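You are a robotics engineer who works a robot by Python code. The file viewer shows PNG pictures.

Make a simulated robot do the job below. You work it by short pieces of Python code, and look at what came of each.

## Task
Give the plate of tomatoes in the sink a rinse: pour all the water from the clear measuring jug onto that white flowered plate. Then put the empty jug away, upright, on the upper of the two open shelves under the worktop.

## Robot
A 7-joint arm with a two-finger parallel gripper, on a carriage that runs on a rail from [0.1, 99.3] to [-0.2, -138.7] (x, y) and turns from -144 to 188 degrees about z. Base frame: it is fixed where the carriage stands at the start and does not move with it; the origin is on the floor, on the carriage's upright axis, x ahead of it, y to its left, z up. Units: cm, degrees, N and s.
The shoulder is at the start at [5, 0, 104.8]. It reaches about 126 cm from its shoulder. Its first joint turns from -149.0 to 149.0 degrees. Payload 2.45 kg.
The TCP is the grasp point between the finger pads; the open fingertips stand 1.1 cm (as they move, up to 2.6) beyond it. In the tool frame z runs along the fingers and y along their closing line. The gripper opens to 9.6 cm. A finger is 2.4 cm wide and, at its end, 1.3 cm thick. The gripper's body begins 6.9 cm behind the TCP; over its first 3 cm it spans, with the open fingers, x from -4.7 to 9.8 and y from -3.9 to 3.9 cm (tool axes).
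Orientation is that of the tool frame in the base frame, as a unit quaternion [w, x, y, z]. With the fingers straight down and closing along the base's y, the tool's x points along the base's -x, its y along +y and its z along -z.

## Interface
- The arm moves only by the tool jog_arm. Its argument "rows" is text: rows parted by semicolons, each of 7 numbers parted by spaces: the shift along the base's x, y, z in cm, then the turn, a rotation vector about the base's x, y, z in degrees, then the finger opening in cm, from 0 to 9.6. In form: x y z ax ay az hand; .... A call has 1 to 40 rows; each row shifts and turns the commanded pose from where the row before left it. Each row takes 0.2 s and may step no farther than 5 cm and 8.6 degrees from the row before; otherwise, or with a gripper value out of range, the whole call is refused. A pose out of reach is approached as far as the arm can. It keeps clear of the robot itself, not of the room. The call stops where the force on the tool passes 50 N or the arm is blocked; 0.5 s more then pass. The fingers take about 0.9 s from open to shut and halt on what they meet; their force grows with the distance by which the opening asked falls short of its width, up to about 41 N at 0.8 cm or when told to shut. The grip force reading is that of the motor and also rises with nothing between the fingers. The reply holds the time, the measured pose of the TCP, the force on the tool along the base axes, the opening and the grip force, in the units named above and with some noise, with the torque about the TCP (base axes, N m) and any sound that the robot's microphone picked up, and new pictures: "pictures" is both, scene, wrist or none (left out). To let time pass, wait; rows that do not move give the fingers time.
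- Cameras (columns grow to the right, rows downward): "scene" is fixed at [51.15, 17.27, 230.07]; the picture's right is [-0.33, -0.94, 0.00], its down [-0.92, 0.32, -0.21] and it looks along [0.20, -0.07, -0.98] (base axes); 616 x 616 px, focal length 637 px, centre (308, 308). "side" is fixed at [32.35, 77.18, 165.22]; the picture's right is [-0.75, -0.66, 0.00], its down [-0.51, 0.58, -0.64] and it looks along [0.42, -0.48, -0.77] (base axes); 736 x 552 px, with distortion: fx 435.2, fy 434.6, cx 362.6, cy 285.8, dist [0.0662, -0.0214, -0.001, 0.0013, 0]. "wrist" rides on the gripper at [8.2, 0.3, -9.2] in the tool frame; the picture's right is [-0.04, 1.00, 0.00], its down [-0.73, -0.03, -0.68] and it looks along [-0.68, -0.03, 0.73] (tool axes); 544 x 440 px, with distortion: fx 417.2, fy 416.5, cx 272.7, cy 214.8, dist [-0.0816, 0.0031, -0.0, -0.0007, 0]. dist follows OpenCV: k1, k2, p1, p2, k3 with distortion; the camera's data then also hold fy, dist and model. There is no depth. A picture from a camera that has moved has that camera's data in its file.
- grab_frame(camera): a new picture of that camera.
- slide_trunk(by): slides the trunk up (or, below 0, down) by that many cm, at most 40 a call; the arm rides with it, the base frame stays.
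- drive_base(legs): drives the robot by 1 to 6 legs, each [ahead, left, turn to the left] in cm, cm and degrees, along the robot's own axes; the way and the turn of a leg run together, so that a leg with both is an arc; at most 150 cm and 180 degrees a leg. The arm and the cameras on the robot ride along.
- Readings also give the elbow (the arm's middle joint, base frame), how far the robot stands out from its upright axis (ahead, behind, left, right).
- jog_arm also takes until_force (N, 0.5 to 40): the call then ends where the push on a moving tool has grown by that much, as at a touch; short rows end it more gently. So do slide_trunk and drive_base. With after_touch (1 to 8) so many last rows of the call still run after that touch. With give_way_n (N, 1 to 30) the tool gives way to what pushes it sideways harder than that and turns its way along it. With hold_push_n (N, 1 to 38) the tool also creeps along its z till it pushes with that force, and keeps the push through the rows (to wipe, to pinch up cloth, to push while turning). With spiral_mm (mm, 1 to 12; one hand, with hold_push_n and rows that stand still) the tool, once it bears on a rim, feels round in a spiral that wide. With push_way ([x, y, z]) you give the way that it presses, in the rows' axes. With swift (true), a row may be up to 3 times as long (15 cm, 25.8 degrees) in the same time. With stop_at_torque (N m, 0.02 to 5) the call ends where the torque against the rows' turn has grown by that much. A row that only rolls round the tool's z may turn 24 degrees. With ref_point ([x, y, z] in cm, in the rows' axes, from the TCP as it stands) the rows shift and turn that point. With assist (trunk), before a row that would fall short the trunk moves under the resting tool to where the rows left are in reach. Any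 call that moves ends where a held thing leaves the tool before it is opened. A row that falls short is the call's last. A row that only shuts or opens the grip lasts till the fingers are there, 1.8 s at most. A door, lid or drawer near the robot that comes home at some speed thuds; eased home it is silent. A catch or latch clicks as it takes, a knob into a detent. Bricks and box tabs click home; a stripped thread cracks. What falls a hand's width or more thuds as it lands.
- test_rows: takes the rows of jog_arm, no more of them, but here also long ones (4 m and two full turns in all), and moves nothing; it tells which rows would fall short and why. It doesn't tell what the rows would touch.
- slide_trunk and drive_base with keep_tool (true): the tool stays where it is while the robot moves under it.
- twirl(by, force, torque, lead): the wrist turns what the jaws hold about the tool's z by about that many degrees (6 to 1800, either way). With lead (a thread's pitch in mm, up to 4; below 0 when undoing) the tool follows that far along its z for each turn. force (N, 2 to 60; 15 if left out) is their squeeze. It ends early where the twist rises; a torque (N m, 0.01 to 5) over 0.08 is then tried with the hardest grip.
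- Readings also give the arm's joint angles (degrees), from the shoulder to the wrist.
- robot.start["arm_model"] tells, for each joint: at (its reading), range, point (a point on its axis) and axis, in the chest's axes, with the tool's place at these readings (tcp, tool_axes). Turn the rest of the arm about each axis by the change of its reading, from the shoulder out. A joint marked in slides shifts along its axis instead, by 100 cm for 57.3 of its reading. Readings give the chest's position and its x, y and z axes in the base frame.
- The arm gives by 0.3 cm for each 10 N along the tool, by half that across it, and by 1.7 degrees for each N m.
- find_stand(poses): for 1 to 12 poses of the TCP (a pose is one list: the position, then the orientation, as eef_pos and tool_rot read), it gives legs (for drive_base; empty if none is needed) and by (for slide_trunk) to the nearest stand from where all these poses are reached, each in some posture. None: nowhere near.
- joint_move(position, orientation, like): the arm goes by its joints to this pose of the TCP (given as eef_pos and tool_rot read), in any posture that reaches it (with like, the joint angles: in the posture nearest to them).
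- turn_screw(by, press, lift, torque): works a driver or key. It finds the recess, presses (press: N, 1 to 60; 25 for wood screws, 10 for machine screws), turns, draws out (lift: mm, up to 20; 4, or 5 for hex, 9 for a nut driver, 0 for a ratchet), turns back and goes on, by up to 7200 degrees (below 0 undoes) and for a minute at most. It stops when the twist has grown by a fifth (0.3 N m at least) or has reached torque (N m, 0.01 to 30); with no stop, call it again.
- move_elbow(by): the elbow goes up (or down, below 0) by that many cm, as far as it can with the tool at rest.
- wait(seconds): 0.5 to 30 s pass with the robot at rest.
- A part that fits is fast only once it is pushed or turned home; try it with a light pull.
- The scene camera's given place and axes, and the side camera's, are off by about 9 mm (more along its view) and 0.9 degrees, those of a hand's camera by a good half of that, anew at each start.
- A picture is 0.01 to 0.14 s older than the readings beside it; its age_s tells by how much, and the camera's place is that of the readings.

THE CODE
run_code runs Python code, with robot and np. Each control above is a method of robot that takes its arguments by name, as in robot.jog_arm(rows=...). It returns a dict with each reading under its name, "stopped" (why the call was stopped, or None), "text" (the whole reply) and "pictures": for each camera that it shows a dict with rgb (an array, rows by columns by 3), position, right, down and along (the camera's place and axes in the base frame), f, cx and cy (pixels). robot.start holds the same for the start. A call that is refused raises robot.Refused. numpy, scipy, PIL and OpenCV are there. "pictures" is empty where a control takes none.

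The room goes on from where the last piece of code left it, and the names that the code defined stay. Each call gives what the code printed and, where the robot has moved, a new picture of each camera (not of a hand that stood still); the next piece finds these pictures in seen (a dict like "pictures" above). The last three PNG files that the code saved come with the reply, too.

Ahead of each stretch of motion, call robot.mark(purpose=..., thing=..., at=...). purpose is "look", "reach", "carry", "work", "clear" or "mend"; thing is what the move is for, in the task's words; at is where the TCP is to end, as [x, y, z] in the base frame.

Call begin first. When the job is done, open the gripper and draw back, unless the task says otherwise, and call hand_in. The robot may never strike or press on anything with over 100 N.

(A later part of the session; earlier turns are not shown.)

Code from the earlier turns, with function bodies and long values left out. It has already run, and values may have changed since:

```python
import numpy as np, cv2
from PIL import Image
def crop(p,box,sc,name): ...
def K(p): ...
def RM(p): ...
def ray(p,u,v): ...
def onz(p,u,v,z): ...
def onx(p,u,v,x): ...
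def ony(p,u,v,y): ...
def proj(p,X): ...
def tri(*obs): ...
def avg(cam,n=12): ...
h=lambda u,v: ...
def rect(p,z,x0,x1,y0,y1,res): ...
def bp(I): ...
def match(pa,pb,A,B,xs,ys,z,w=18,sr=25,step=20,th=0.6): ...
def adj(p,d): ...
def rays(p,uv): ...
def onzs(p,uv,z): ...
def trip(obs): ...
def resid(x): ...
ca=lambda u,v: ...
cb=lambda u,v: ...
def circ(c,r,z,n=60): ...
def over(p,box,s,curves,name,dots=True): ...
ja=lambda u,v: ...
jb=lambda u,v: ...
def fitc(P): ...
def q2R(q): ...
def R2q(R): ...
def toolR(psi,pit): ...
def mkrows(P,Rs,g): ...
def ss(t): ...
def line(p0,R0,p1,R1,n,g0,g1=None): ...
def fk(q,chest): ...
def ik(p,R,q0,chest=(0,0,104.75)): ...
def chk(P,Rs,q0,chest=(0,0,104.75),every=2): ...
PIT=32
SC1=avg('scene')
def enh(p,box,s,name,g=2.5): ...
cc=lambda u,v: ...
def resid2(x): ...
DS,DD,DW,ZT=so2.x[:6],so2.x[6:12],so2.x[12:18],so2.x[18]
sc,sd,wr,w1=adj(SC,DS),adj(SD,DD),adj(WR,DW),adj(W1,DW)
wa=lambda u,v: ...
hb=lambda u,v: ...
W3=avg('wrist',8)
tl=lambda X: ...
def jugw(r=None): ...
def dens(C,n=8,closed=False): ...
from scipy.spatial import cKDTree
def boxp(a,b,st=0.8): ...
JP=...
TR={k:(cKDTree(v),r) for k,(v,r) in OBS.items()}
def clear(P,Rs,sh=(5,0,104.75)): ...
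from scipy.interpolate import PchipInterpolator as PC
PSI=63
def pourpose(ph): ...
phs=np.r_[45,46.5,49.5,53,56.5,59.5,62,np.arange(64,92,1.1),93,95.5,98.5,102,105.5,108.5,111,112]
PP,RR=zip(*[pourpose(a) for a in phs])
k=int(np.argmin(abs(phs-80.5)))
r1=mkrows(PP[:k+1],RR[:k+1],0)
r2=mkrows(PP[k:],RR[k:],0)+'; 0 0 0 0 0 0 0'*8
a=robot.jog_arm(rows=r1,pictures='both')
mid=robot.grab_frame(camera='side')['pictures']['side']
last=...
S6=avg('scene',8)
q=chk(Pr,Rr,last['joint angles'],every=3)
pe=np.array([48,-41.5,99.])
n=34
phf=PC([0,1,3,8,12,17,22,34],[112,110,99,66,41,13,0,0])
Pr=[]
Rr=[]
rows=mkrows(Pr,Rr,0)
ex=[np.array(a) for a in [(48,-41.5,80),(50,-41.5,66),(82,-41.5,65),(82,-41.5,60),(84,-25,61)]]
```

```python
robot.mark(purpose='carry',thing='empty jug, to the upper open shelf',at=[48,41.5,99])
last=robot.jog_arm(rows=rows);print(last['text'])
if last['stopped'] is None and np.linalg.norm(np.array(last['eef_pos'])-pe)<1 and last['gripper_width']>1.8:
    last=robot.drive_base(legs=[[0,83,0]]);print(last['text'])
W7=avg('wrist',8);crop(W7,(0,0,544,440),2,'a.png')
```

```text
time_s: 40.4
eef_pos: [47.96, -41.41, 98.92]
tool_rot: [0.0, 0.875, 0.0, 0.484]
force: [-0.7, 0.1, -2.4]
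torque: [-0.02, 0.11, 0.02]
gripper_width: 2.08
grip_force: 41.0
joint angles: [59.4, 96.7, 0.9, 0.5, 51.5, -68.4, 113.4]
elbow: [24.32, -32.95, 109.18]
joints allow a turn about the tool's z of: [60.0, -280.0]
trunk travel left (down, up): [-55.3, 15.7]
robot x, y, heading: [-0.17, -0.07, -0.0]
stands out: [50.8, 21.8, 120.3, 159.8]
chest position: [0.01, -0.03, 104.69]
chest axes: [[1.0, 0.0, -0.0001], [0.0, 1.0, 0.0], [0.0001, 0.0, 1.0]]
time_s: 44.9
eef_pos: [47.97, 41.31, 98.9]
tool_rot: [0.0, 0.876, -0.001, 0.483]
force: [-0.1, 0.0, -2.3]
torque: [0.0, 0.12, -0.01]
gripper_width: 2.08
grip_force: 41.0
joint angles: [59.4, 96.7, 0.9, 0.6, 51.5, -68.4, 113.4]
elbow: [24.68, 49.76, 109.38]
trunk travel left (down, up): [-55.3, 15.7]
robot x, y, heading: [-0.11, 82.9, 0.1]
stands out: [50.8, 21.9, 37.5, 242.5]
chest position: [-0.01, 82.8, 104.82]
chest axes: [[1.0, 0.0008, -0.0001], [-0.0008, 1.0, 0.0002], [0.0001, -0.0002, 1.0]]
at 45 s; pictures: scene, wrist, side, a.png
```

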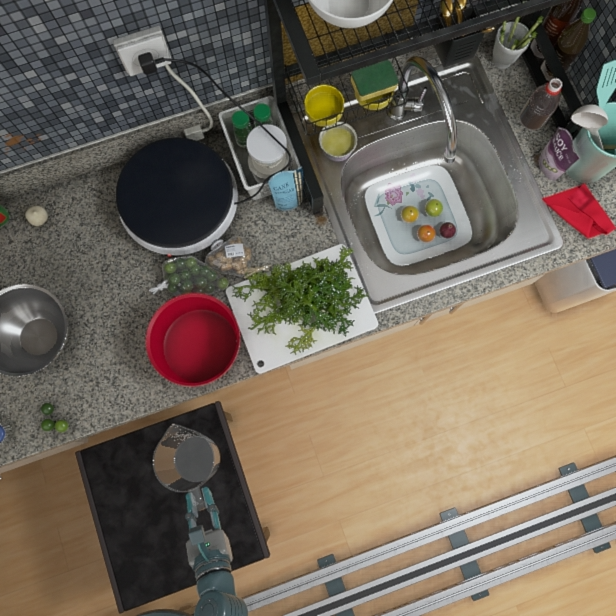

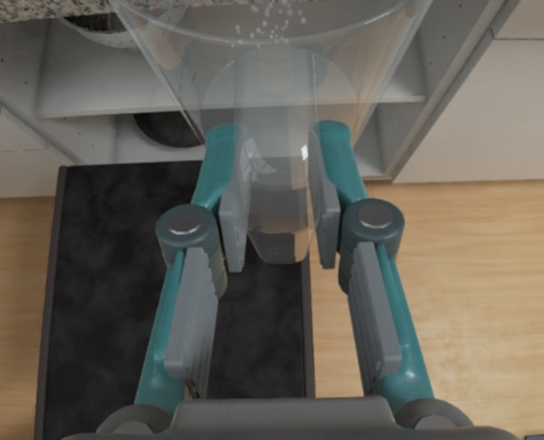

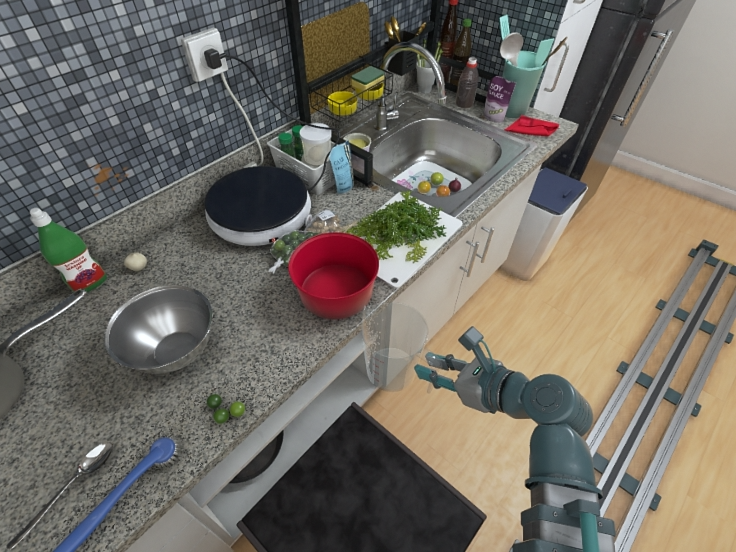

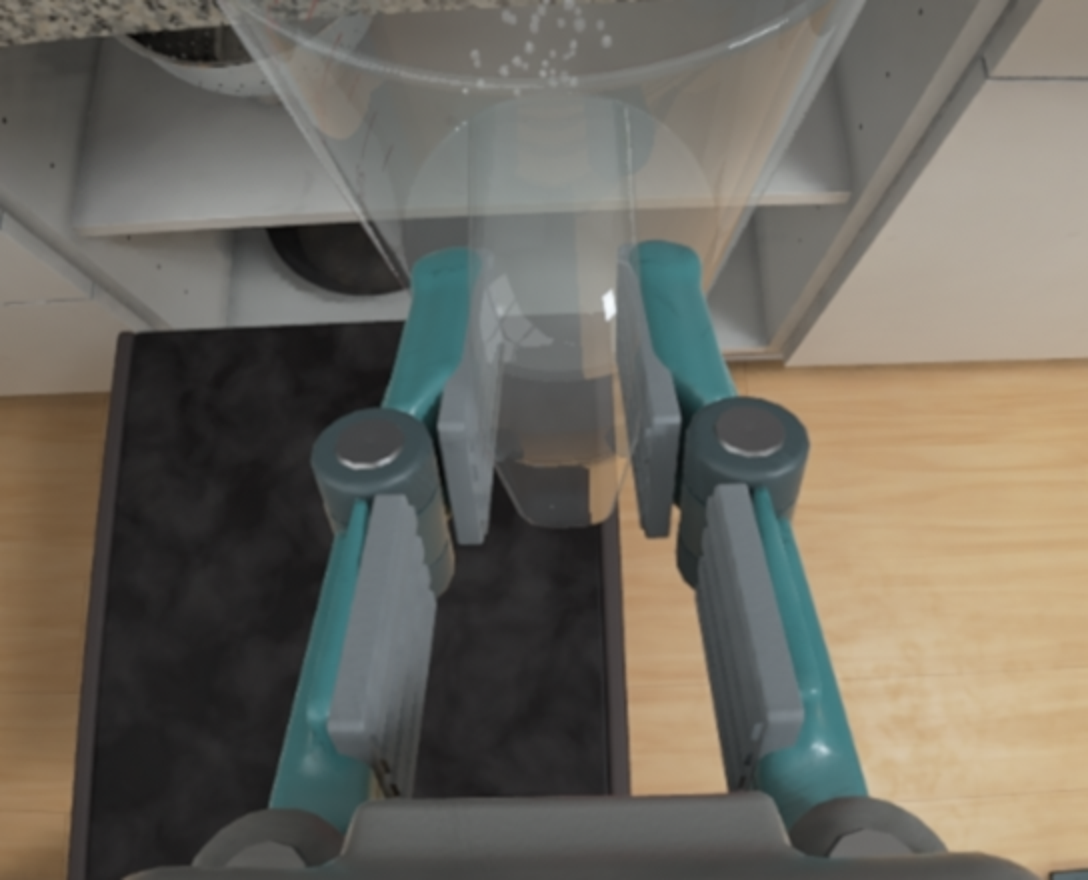

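```python
w7=adj(W7,DW)
print('shelf R',tri((w7,*h(850,192)),(sd,*ca(382,360))))
print('shelf L',tri((w7,*h(75,227)),(sd,*cb(370,415))))
print('door bot',tri((w7,*h(785,366)),(sd,*ca(452,768)),(sc,*h(582,738))))
print('stoolC',tri((w7,*h(120,334)),(sd,*h(475,1048)),(sc,*h(152,907))))
print('pin',tri((w7,*h(800,240)),(sd,*ca(309,508))))
for z in (50,52): print([onz(w7,*h(*q),z).round(1) for q in [(560,5),(800,3),(400,12),(250,97),(340,138)]])
print('handle tip',[onz(w7,*h(340,138),z).round(1) for z in (56,60,64)])
print('worktop under',onx(w7,*h(60,43),69.8),onx(w7,*h(450,10),69.8))
enh(W7,(20,0,460,130),2.6,'a.png',2.2)
over(adj(avg('side',6),DD),(340,280,520,430),5,jugw(),'b.png');over(adj(avg('scene',6),DS),(130,400,260,540),6,jugw(),'c.png')
```

```text
shelf R (array([79.33, 18.28, 51.35]), [0.22, 0.22])
shelf L (array([79.53, 82.53, 50.23]), [0.43, 0.43])
door bot (array([77.06, 14.88, 14.91]), [0.29, 0.25, 0.07])
stoolC (array([71.55, 80.23, 45.44]), [0.5, 0.21, 0.32])
pin (array([83.78, 17.53, 34.51]), [0.3, 0.3])
[array([100.2,  40.8,  50. ]), array([99.7, 19.3, 50. ]), array([100.3,  55.2,  50. ]), array([92.1, 68.3, 50. ]), array([87.3, 59.9, 50. ])]
[array([98.4, 40.8, 52. ]), array([97.9, 20.1, 52. ]), array([98.5, 54.7, 52. ]), array([90.5, 67.4, 52. ]), array([85.9, 59.3, 52. ])]
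handle tip [array([83.1, 58.1, 56. ]), array([80.3, 56.9, 60. ]), array([77.4, 55.6, 64. ])]
worktop under [69.8  62.35 82.98] [69.8  45.55 83.21]
at 45 s; pictures: a.png, b.png, c.png
```

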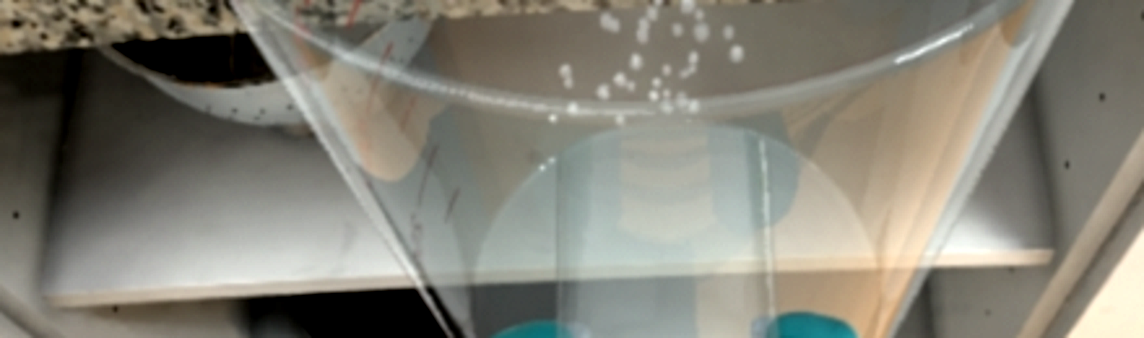

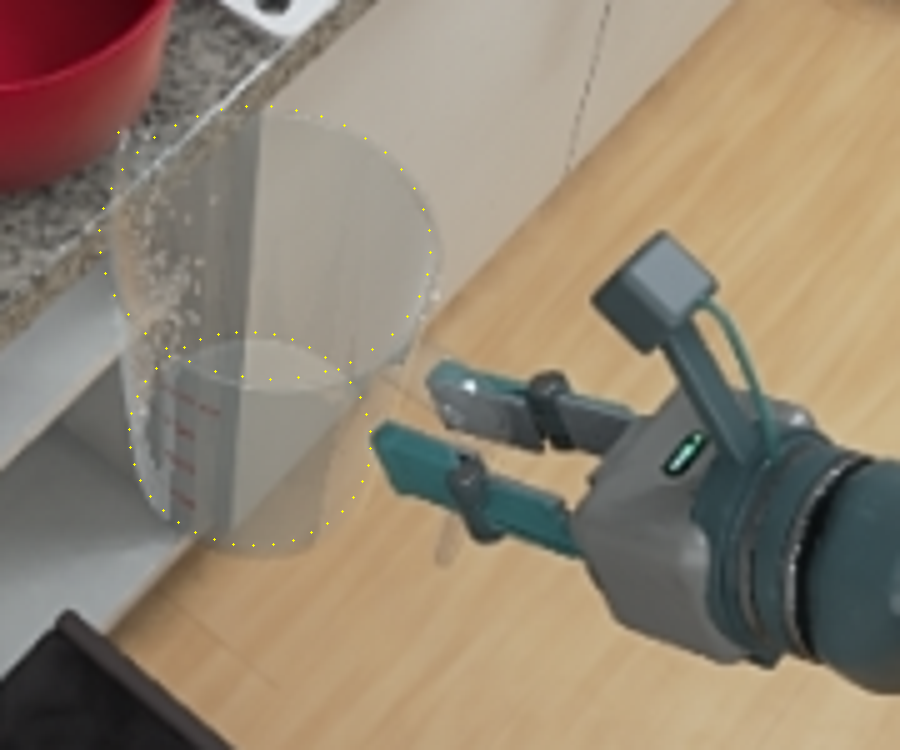

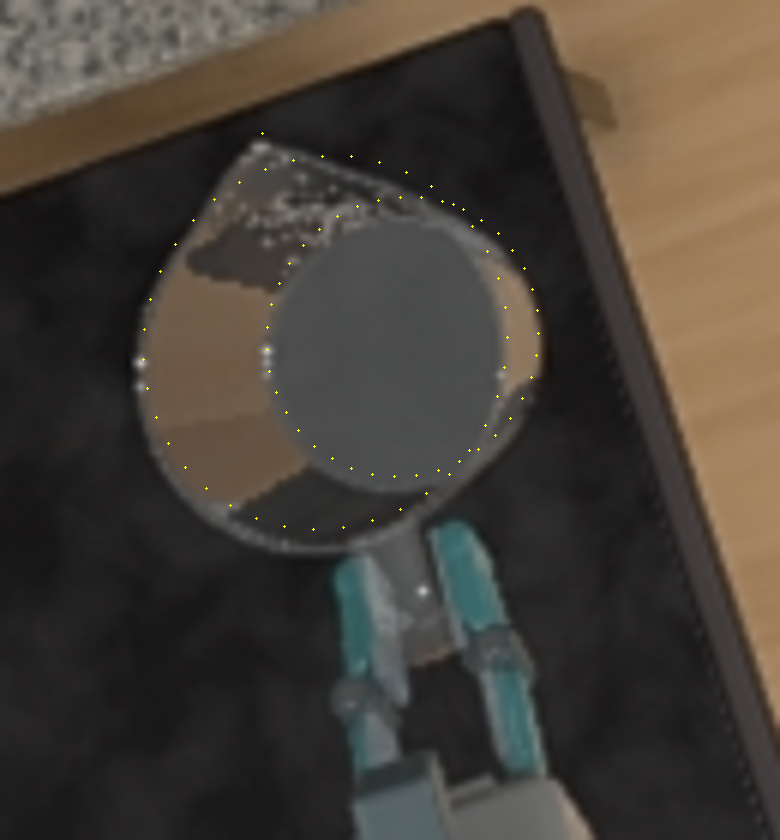

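```python
from scipy.interpolate import BSpline
def spline(C,n):
    C=np.array(C,float);k=min(3,len(C)-1);kn=np.r_[[0]*k,np.linspace(0,1,len(C)-k+1),[1]*k]
    X=BSpline(kn,C,k)(np.linspace(0,1,600));L=np.r_[0,np.cumsum(np.linalg.norm(np.diff(X,axis=0),axis=1))]
    s=ss(np.linspace(0,1,n+1))*L[-1];return np.c_[[np.interp(s,L,X[:,i]) for i in range(3)]].T
R0=toolR(0,PIT)
P=spline([last['eef_pos'],(48,41,84),(48.5,40,70),(56,39,65.8),(67,38.3,65.5),(76,38,65.3)],24);Rs=[R0]*len(P)
TRold=TR
TR={k:(cKDTree(v),0) for k,v in {'worktop':boxp((69.7,10,82.5),(100,85,86),.7),'shelf':boxp((79.3,18,49),(110,82,51),.7),'stool':boxp((26,37,44),(72,81,46),1),'side':boxp((76.5,14,40),(110,18.3,82),1),'colander':boxp((90,54,51),(110,82,64),1)}.items()}
clear(P,Rs,sh=(5,82.8,104.8))
rows=mkrows(P,Rs,0);tt=robot.test_rows(rows=rows)['text'];print(tt)
assert 'every row' in tt
robot.mark(purpose='carry',thing='empty jug, onto the upper open shelf',at=[80.8,38,62.5])
last=robot.jog_arm(rows=rows);print(last['text'])
W8=avg('wrist',8);crop(W8,(0,0,544,440),2,'a.png')
```

```text
{'worktop': (1.9, 'hand', 23), 'shelf': (2.6, 'jug', 22), 'stool': (7.9, 'jug', 18), 'side': (13.8, 'jug', 24), 'colander': (10.9, 'jug', 24)}
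24 rows, max step [3.46 0.  ]
every row is in reach
time_s: 50.0
eef_pos: [75.97, 37.92, 65.34]
tool_rot: [0.001, 0.876, -0.001, 0.483]
force: [-0.1, -0.4, -2.0]
torque: [-0.02, 0.14, -0.03]
gripper_width: 2.08
grip_force: 40.6
joint angles: [40.5, 68.0, 8.3, 8.0, 65.3, -37.1, 95.7]
elbow: [50.41, 44.01, 80.79]
joints allow a turn about the tool's z of: [70.0, -260.0]
trunk travel left (down, up): [-55.3, 15.7]
robot x, y, heading: [-0.11, 82.94, 0.1]
stands out: [78.8, 21.9, 37.5, 242.6]
chest position: [-0.01, 82.85, 104.82]
chest axes: [[1.0, 0.0008, -0.0001], [-0.0008, 1.0, 0.0001], [0.0001, -0.0001, 1.0]]
at 50 s; pictures: scene, wrist, side, a.png
```

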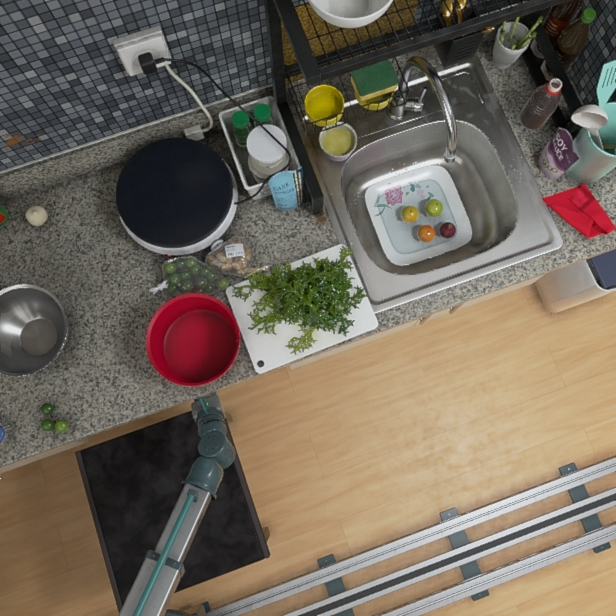

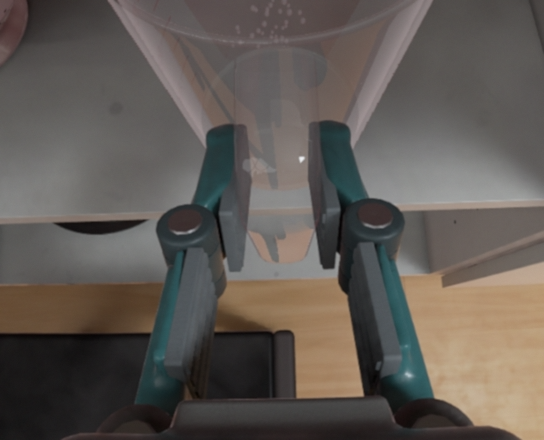

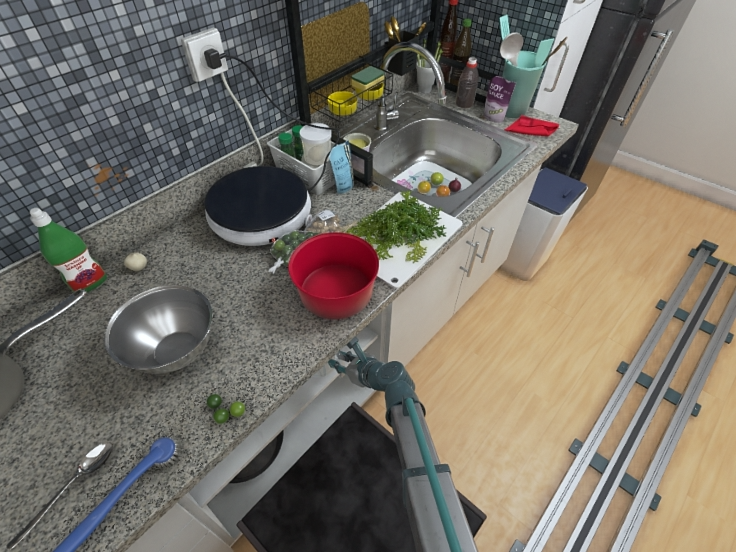

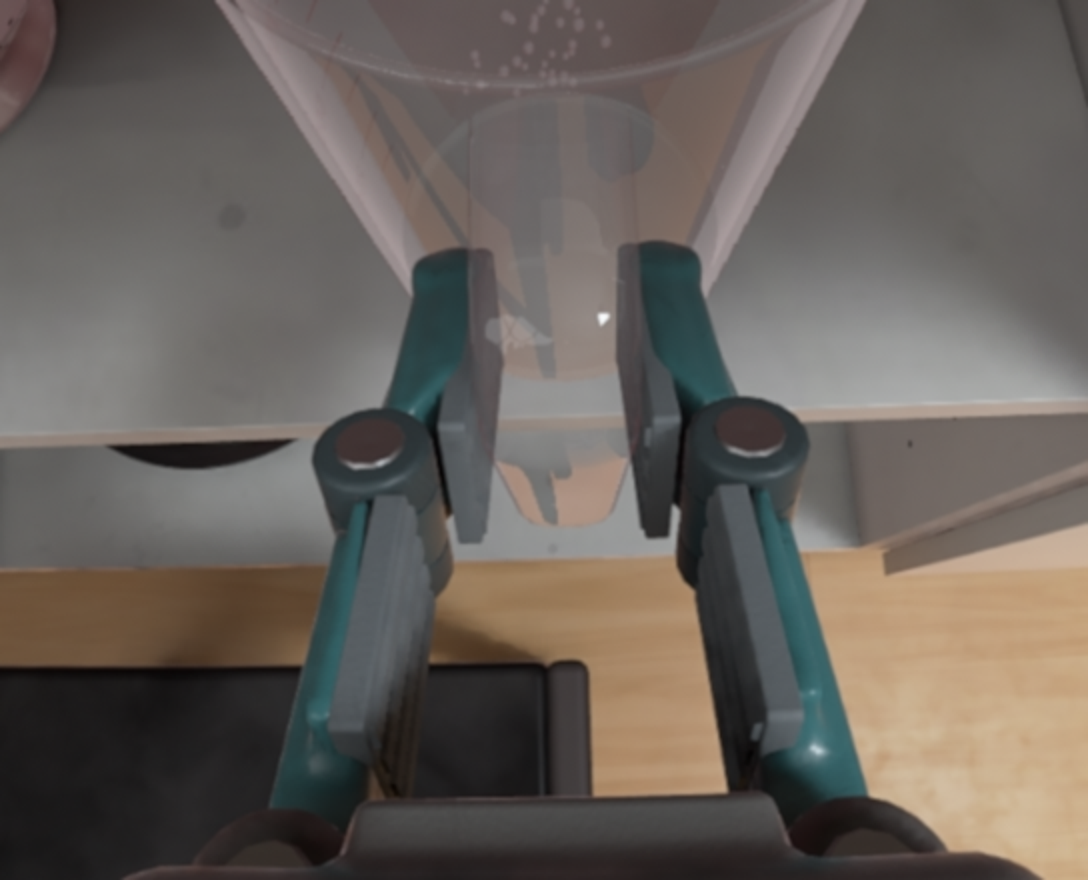

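```python
w8=adj(W8,DW)
for z in (49,50,51,52):
    print(z,[onz(w8,*h(*q),z)[:2].round(2) for q in [(100,433),(560,417),(950,403)]],[onz(w7,*h(*q),z)[:2].round(2) for q in [(300,213),(550,200),(800,193)]],onz(sd,*ca(100,640),z)[:2].round(2))
enh(W3,(180,0,380,280),3,'a.png',1.6);enh(W8,(180,0,380,280),3,'b.png',2)
```

```text
49 [array([80.56, 55.  ]), array([80.6 , 38.25]), array([80.66, 24.43])] [array([80.81, 63.31]), array([80.97, 42.21]), array([80.9 , 21.39])] [79.9  33.97]
50 [array([80.28, 54.39]), array([80.31, 38.24]), array([80.37, 24.91])] [array([80.22, 62.95]), array([80.38, 42.2 ]), array([80.31, 21.71])] [79.48 34.35]
51 [array([79.99, 53.79]), array([80.03, 38.23]), array([80.09, 25.39])] [array([79.63, 62.59]), array([79.79, 42.18]), array([79.72, 22.03])] [79.07 34.72]
52 [array([79.71, 53.19]), array([79.74, 38.22]), array([79.8 , 25.87])] [array([79.05, 62.24]), array([79.21, 42.17]), array([79.13, 22.36])] [78.66 35.1 ]
at 50 s; pictures: a.png, b.png
```

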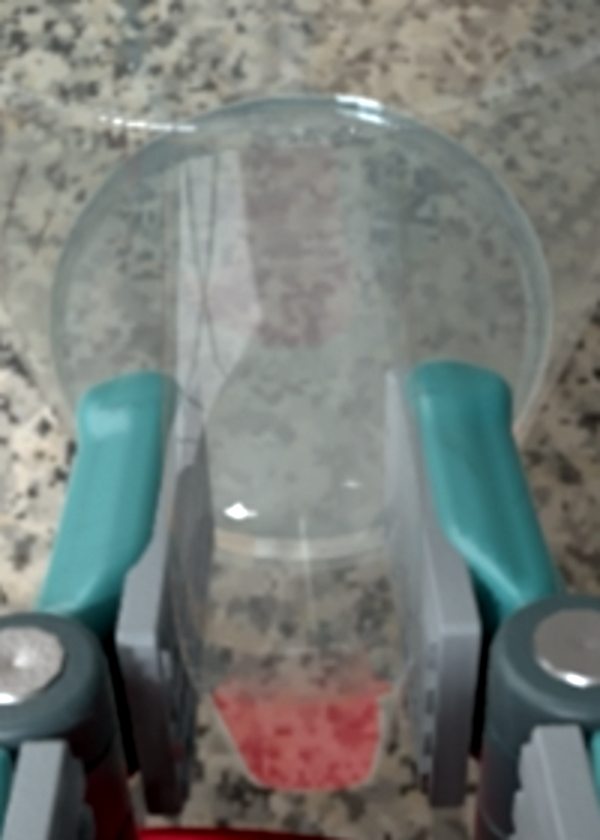

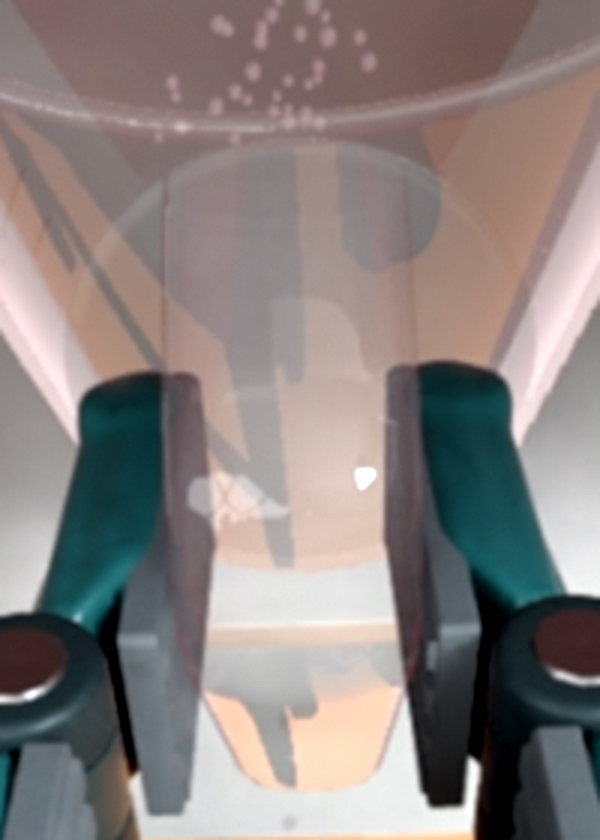

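```python
p=np.array(last['eef_pos'])
P=np.vstack([p,[77,37.95,64.7],[78.5,37.95,64.0],[80,37.95,63.5],[81.1,37.95,63.1],[81.7,37.95,62.75],[81.8,37.95,62.5]]+[[81.8,37.95,z] for z in np.arange(62.35,60.6,-0.1)])
rows=mkrows(P,[R0]*len(P),0)
last=robot.jog_arm(rows=rows,until_force=2.2);print(last['text'])
W9=avg('wrist',8);crop(W9,(0,0,544,440),2,'a.png')
```

```text
24 rows, max step [1.66 0.  ]
time_s: 56.3
eef_pos: [82.02, 37.9, 61.18]
tool_rot: [0.0, 0.874, -0.001, 0.485]
force: [-0.5, -0.4, 0.4]
torque: [0.06, -0.02, 0.01]
gripper_width: 2.08
grip_force: 40.6
joint angles: [37.5, 66.4, 10.0, 9.7, 67.4, -34.0, 94.7]
elbow: [56.31, 43.81, 76.61]
joints allow a turn about the tool's z of: [70.0, -260.0]
trunk travel left (down, up): [-55.3, 15.7]
robot x, y, heading: [-0.11, 82.94, 0.1]
stands out: [84.7, 21.9, 37.5, 242.6]
chest position: [0.13, 82.74, 104.7]
chest axes: [[1.0, 0.0008, 0.0], [-0.0008, 1.0, 0.0], [0.0, 0.0, 1.0]]
stopped in row 21: the force on the tool changed by as much as was asked; the commanded pose now lies on the row's line, as far along as the tool got
at 56 s; pictures: scene, wrist, side, a.png
```

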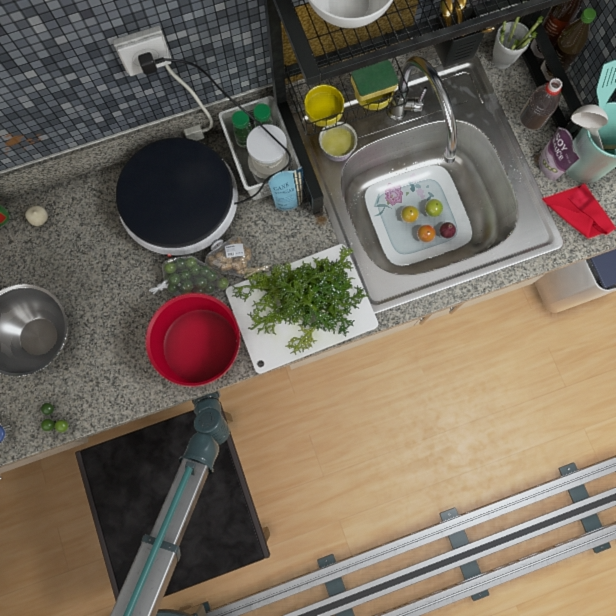

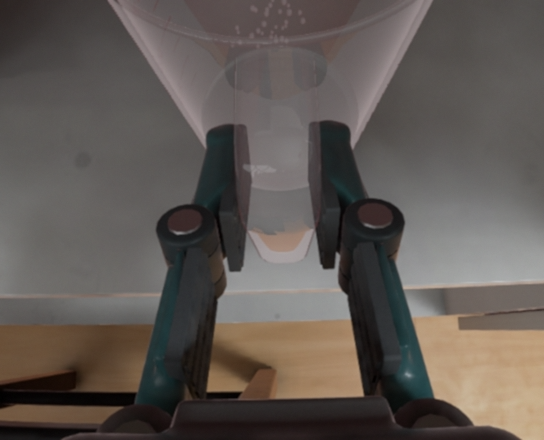

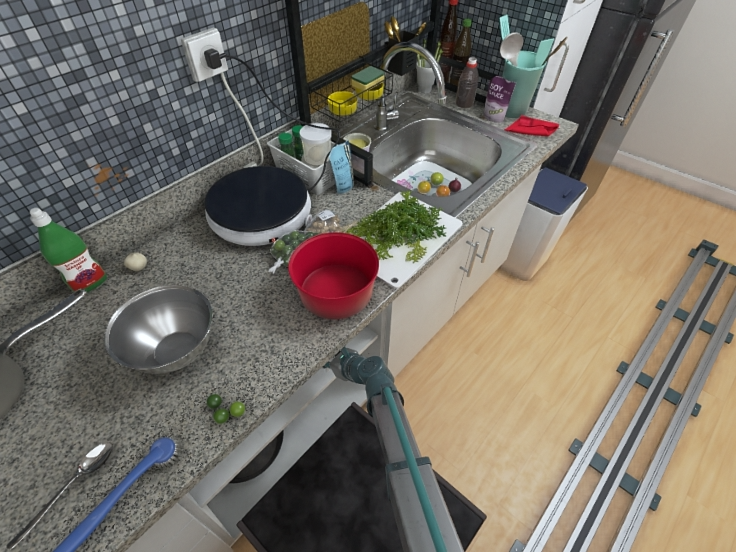

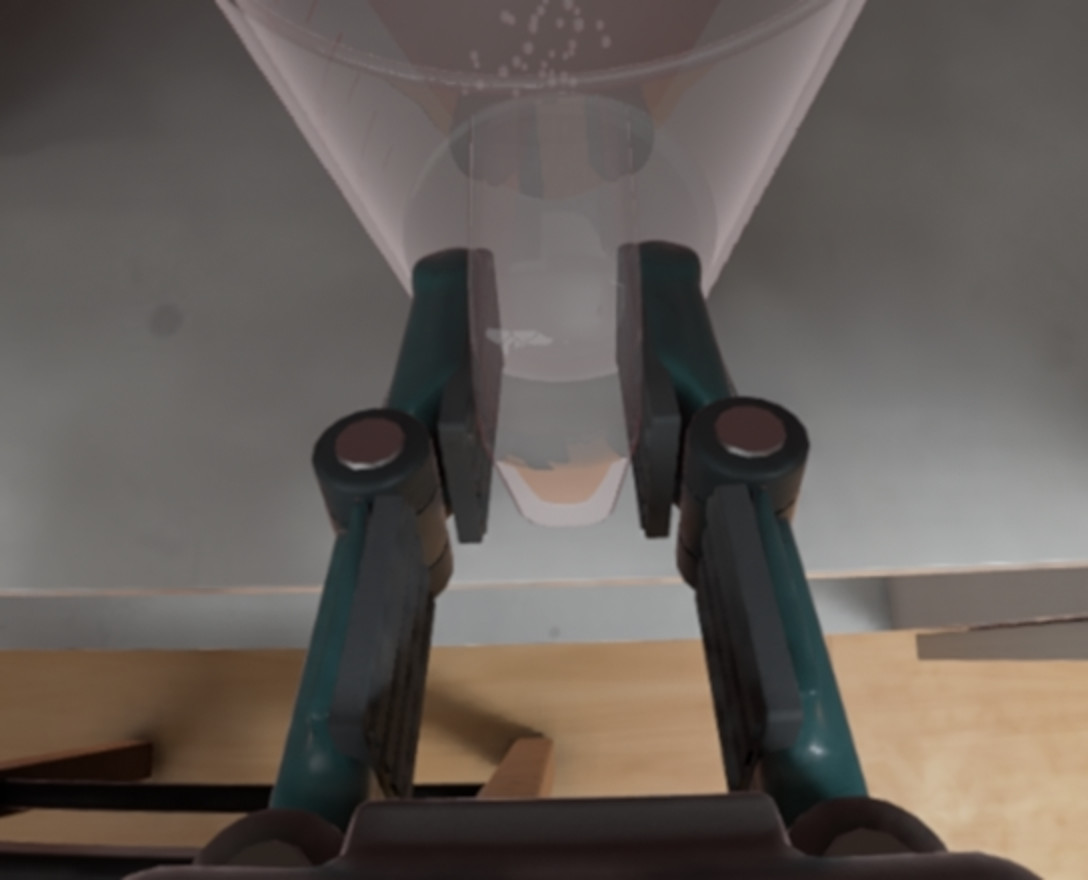

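```python
p=np.array(last['eef_pos'])
P=spline([p,(76,37.9,62.2),(66,38,63.5),(58,38.5,69),(55,39,79)],18)
TR={k:v for k,v in TR.items()};JPs=JP;JP=np.zeros((1,3));clear(P,[R0]*len(P),sh=(5,82.8,104.8))
back=mkrows(P,[R0]*len(P),np.r_[[6.0]*6,np.linspace(6,9.6,len(P)-6)])
op='0 0 0 0 0 0 2.6; 0 0 0 0 0 0 4.0; 0 0 0 0 0 0 6.0'
assert 'every row' in robot.test_rows(rows=op+'; '+back)['text']
robot.mark(purpose='clear',thing='empty jug on the upper open shelf',at=[55,39,79])
a=robot.jog_arm(rows=op,pictures='wrist');print(a['gripper_width'],a['force'],a['stopped'])
crop(a['pictures']['wrist'],(0,0,544,440),2,'a.png')
if a['gripper_width']>5:
    last=robot.jog_arm(rows=back);print(last['text'])
W10=avg('wrist',8);crop(W10,(0,0,544,440),2,'b.png')
SE=avg('scene',8);DE=avg('side',8)
d=np.clip(np.abs(SE['rgb'].astype(float)-SC1['rgb'].astype(float))*4,0,255).astype(np.uint8)
Image.fromarray(np.hstack([d,np.array(Image.fromarray(DE['rgb']).crop((280,300,400,420)).resize((616,616),Image.BICUBIC))])).save('c.png')
```

```text
{'worktop': (4.9, 'hand', 5), 'shelf': (7.8, 'hand', 0), 'stool': (14.6, 'hand', 6), 'side': (15.7, 'hand', 0), 'colander': (13.6, 'hand', 0)}
18 rows, max step [2.92 0.  ]
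5.96 [-0.5, 0.8, -0.7] None
time_s: 61.9
eef_pos: [54.97, 38.99, 79.0]
tool_rot: [-0.001, 0.876, -0.002, 0.482]
force: [0.0, 0.5, 0.3]
torque: [0.03, 0.01, -0.01]
gripper_width: 9.58
grip_force: 0.0
joint angles: [54.3, 75.3, 2.9, 2.7, 60.3, -52.1, 96.6]
elbow: [30.86, 46.82, 93.16]
joints allow a turn about the tool's z of: [70.0, -260.0]
trunk travel left (down, up): [-55.3, 15.7]
robot x, y, heading: [-0.11, 82.94, 0.1]
stands out: [56.4, 21.8, 37.5, 242.6]
chest position: [0.13, 82.73, 104.7]
chest axes: [[1.0, 0.0008, 0.0], [-0.0008, 1.0, 0.0], [0.0, 0.0, 1.0]]
at 62 s; pictures: scene, wrist, side, a.png, b.png, c.png
```

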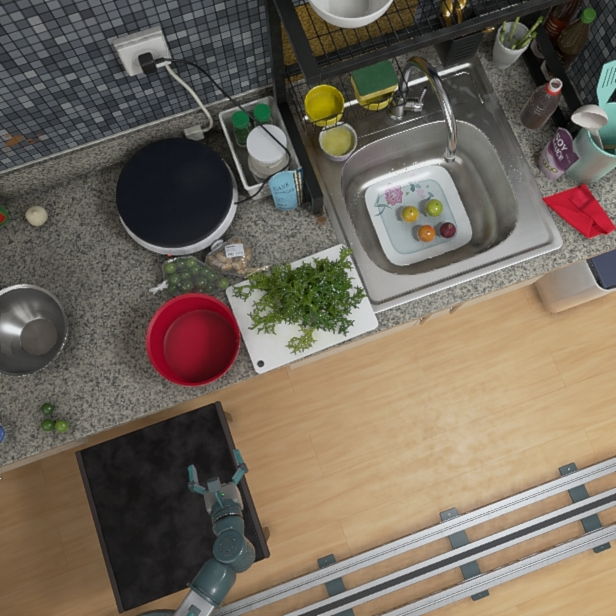

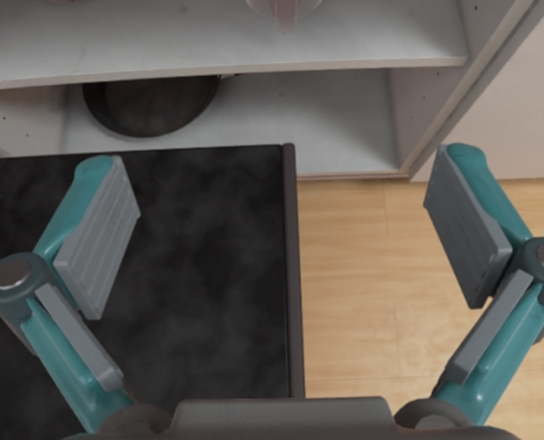

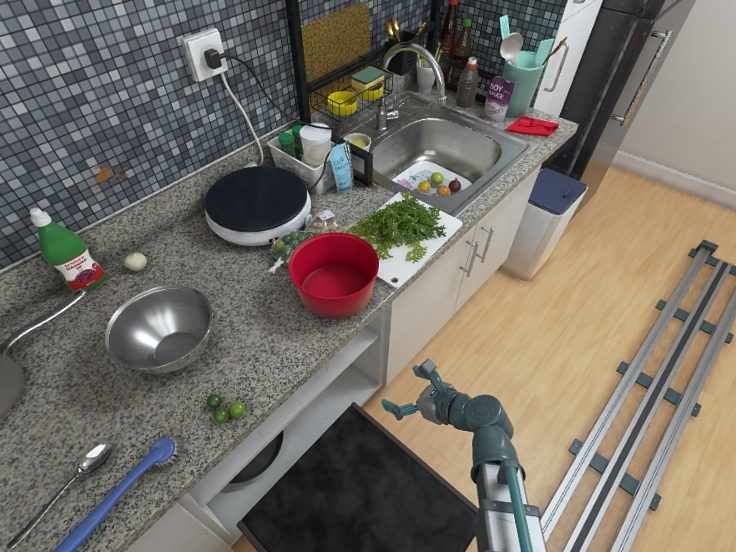

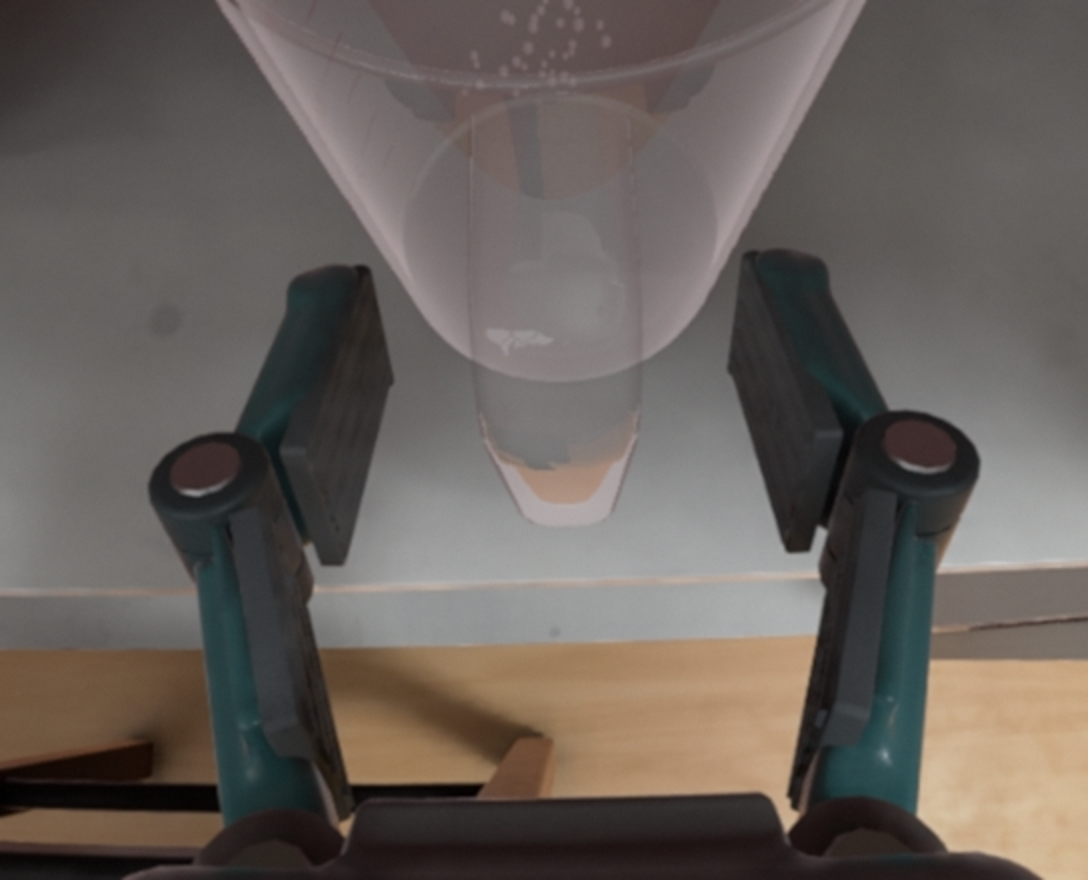

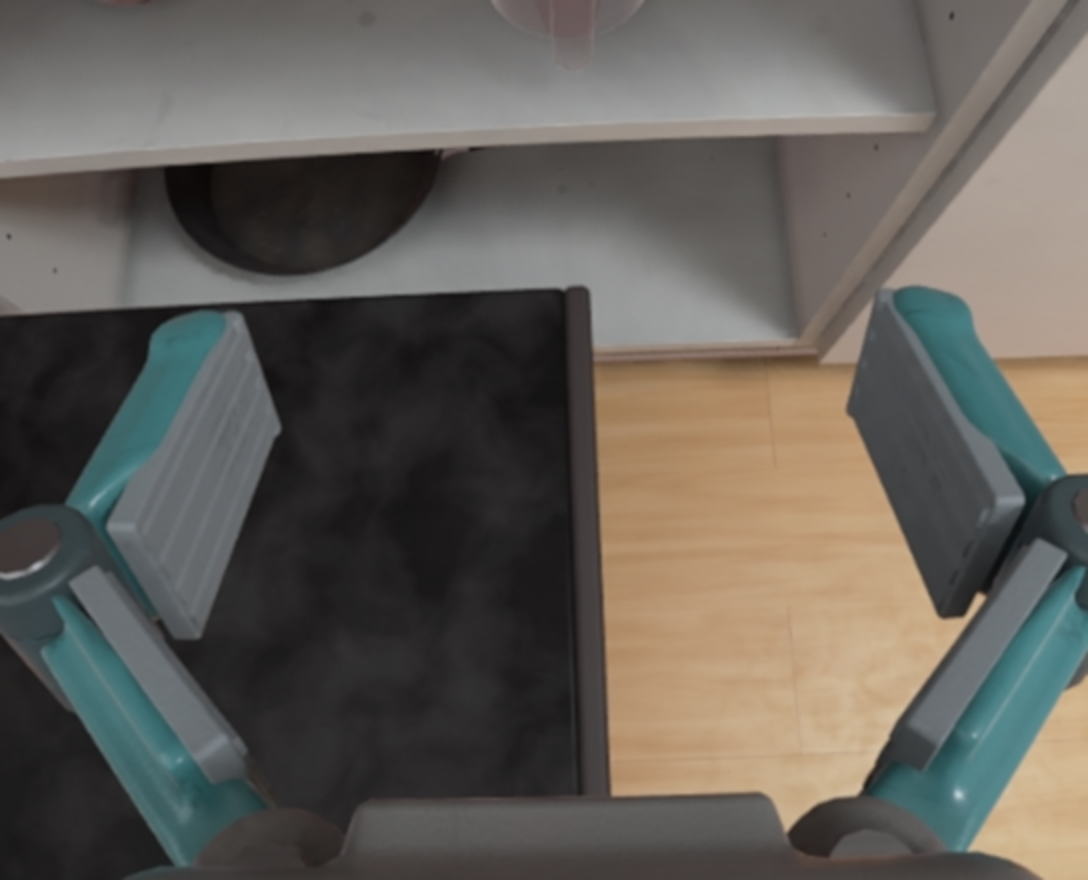

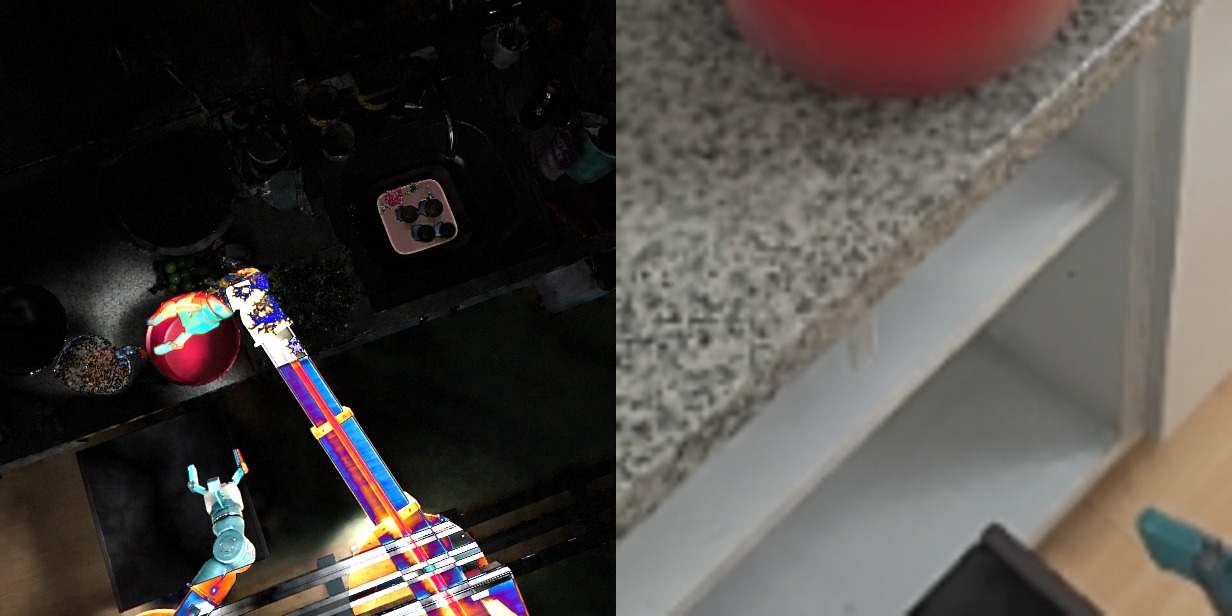

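Request:
hand_in()

```text
Handed in.
```

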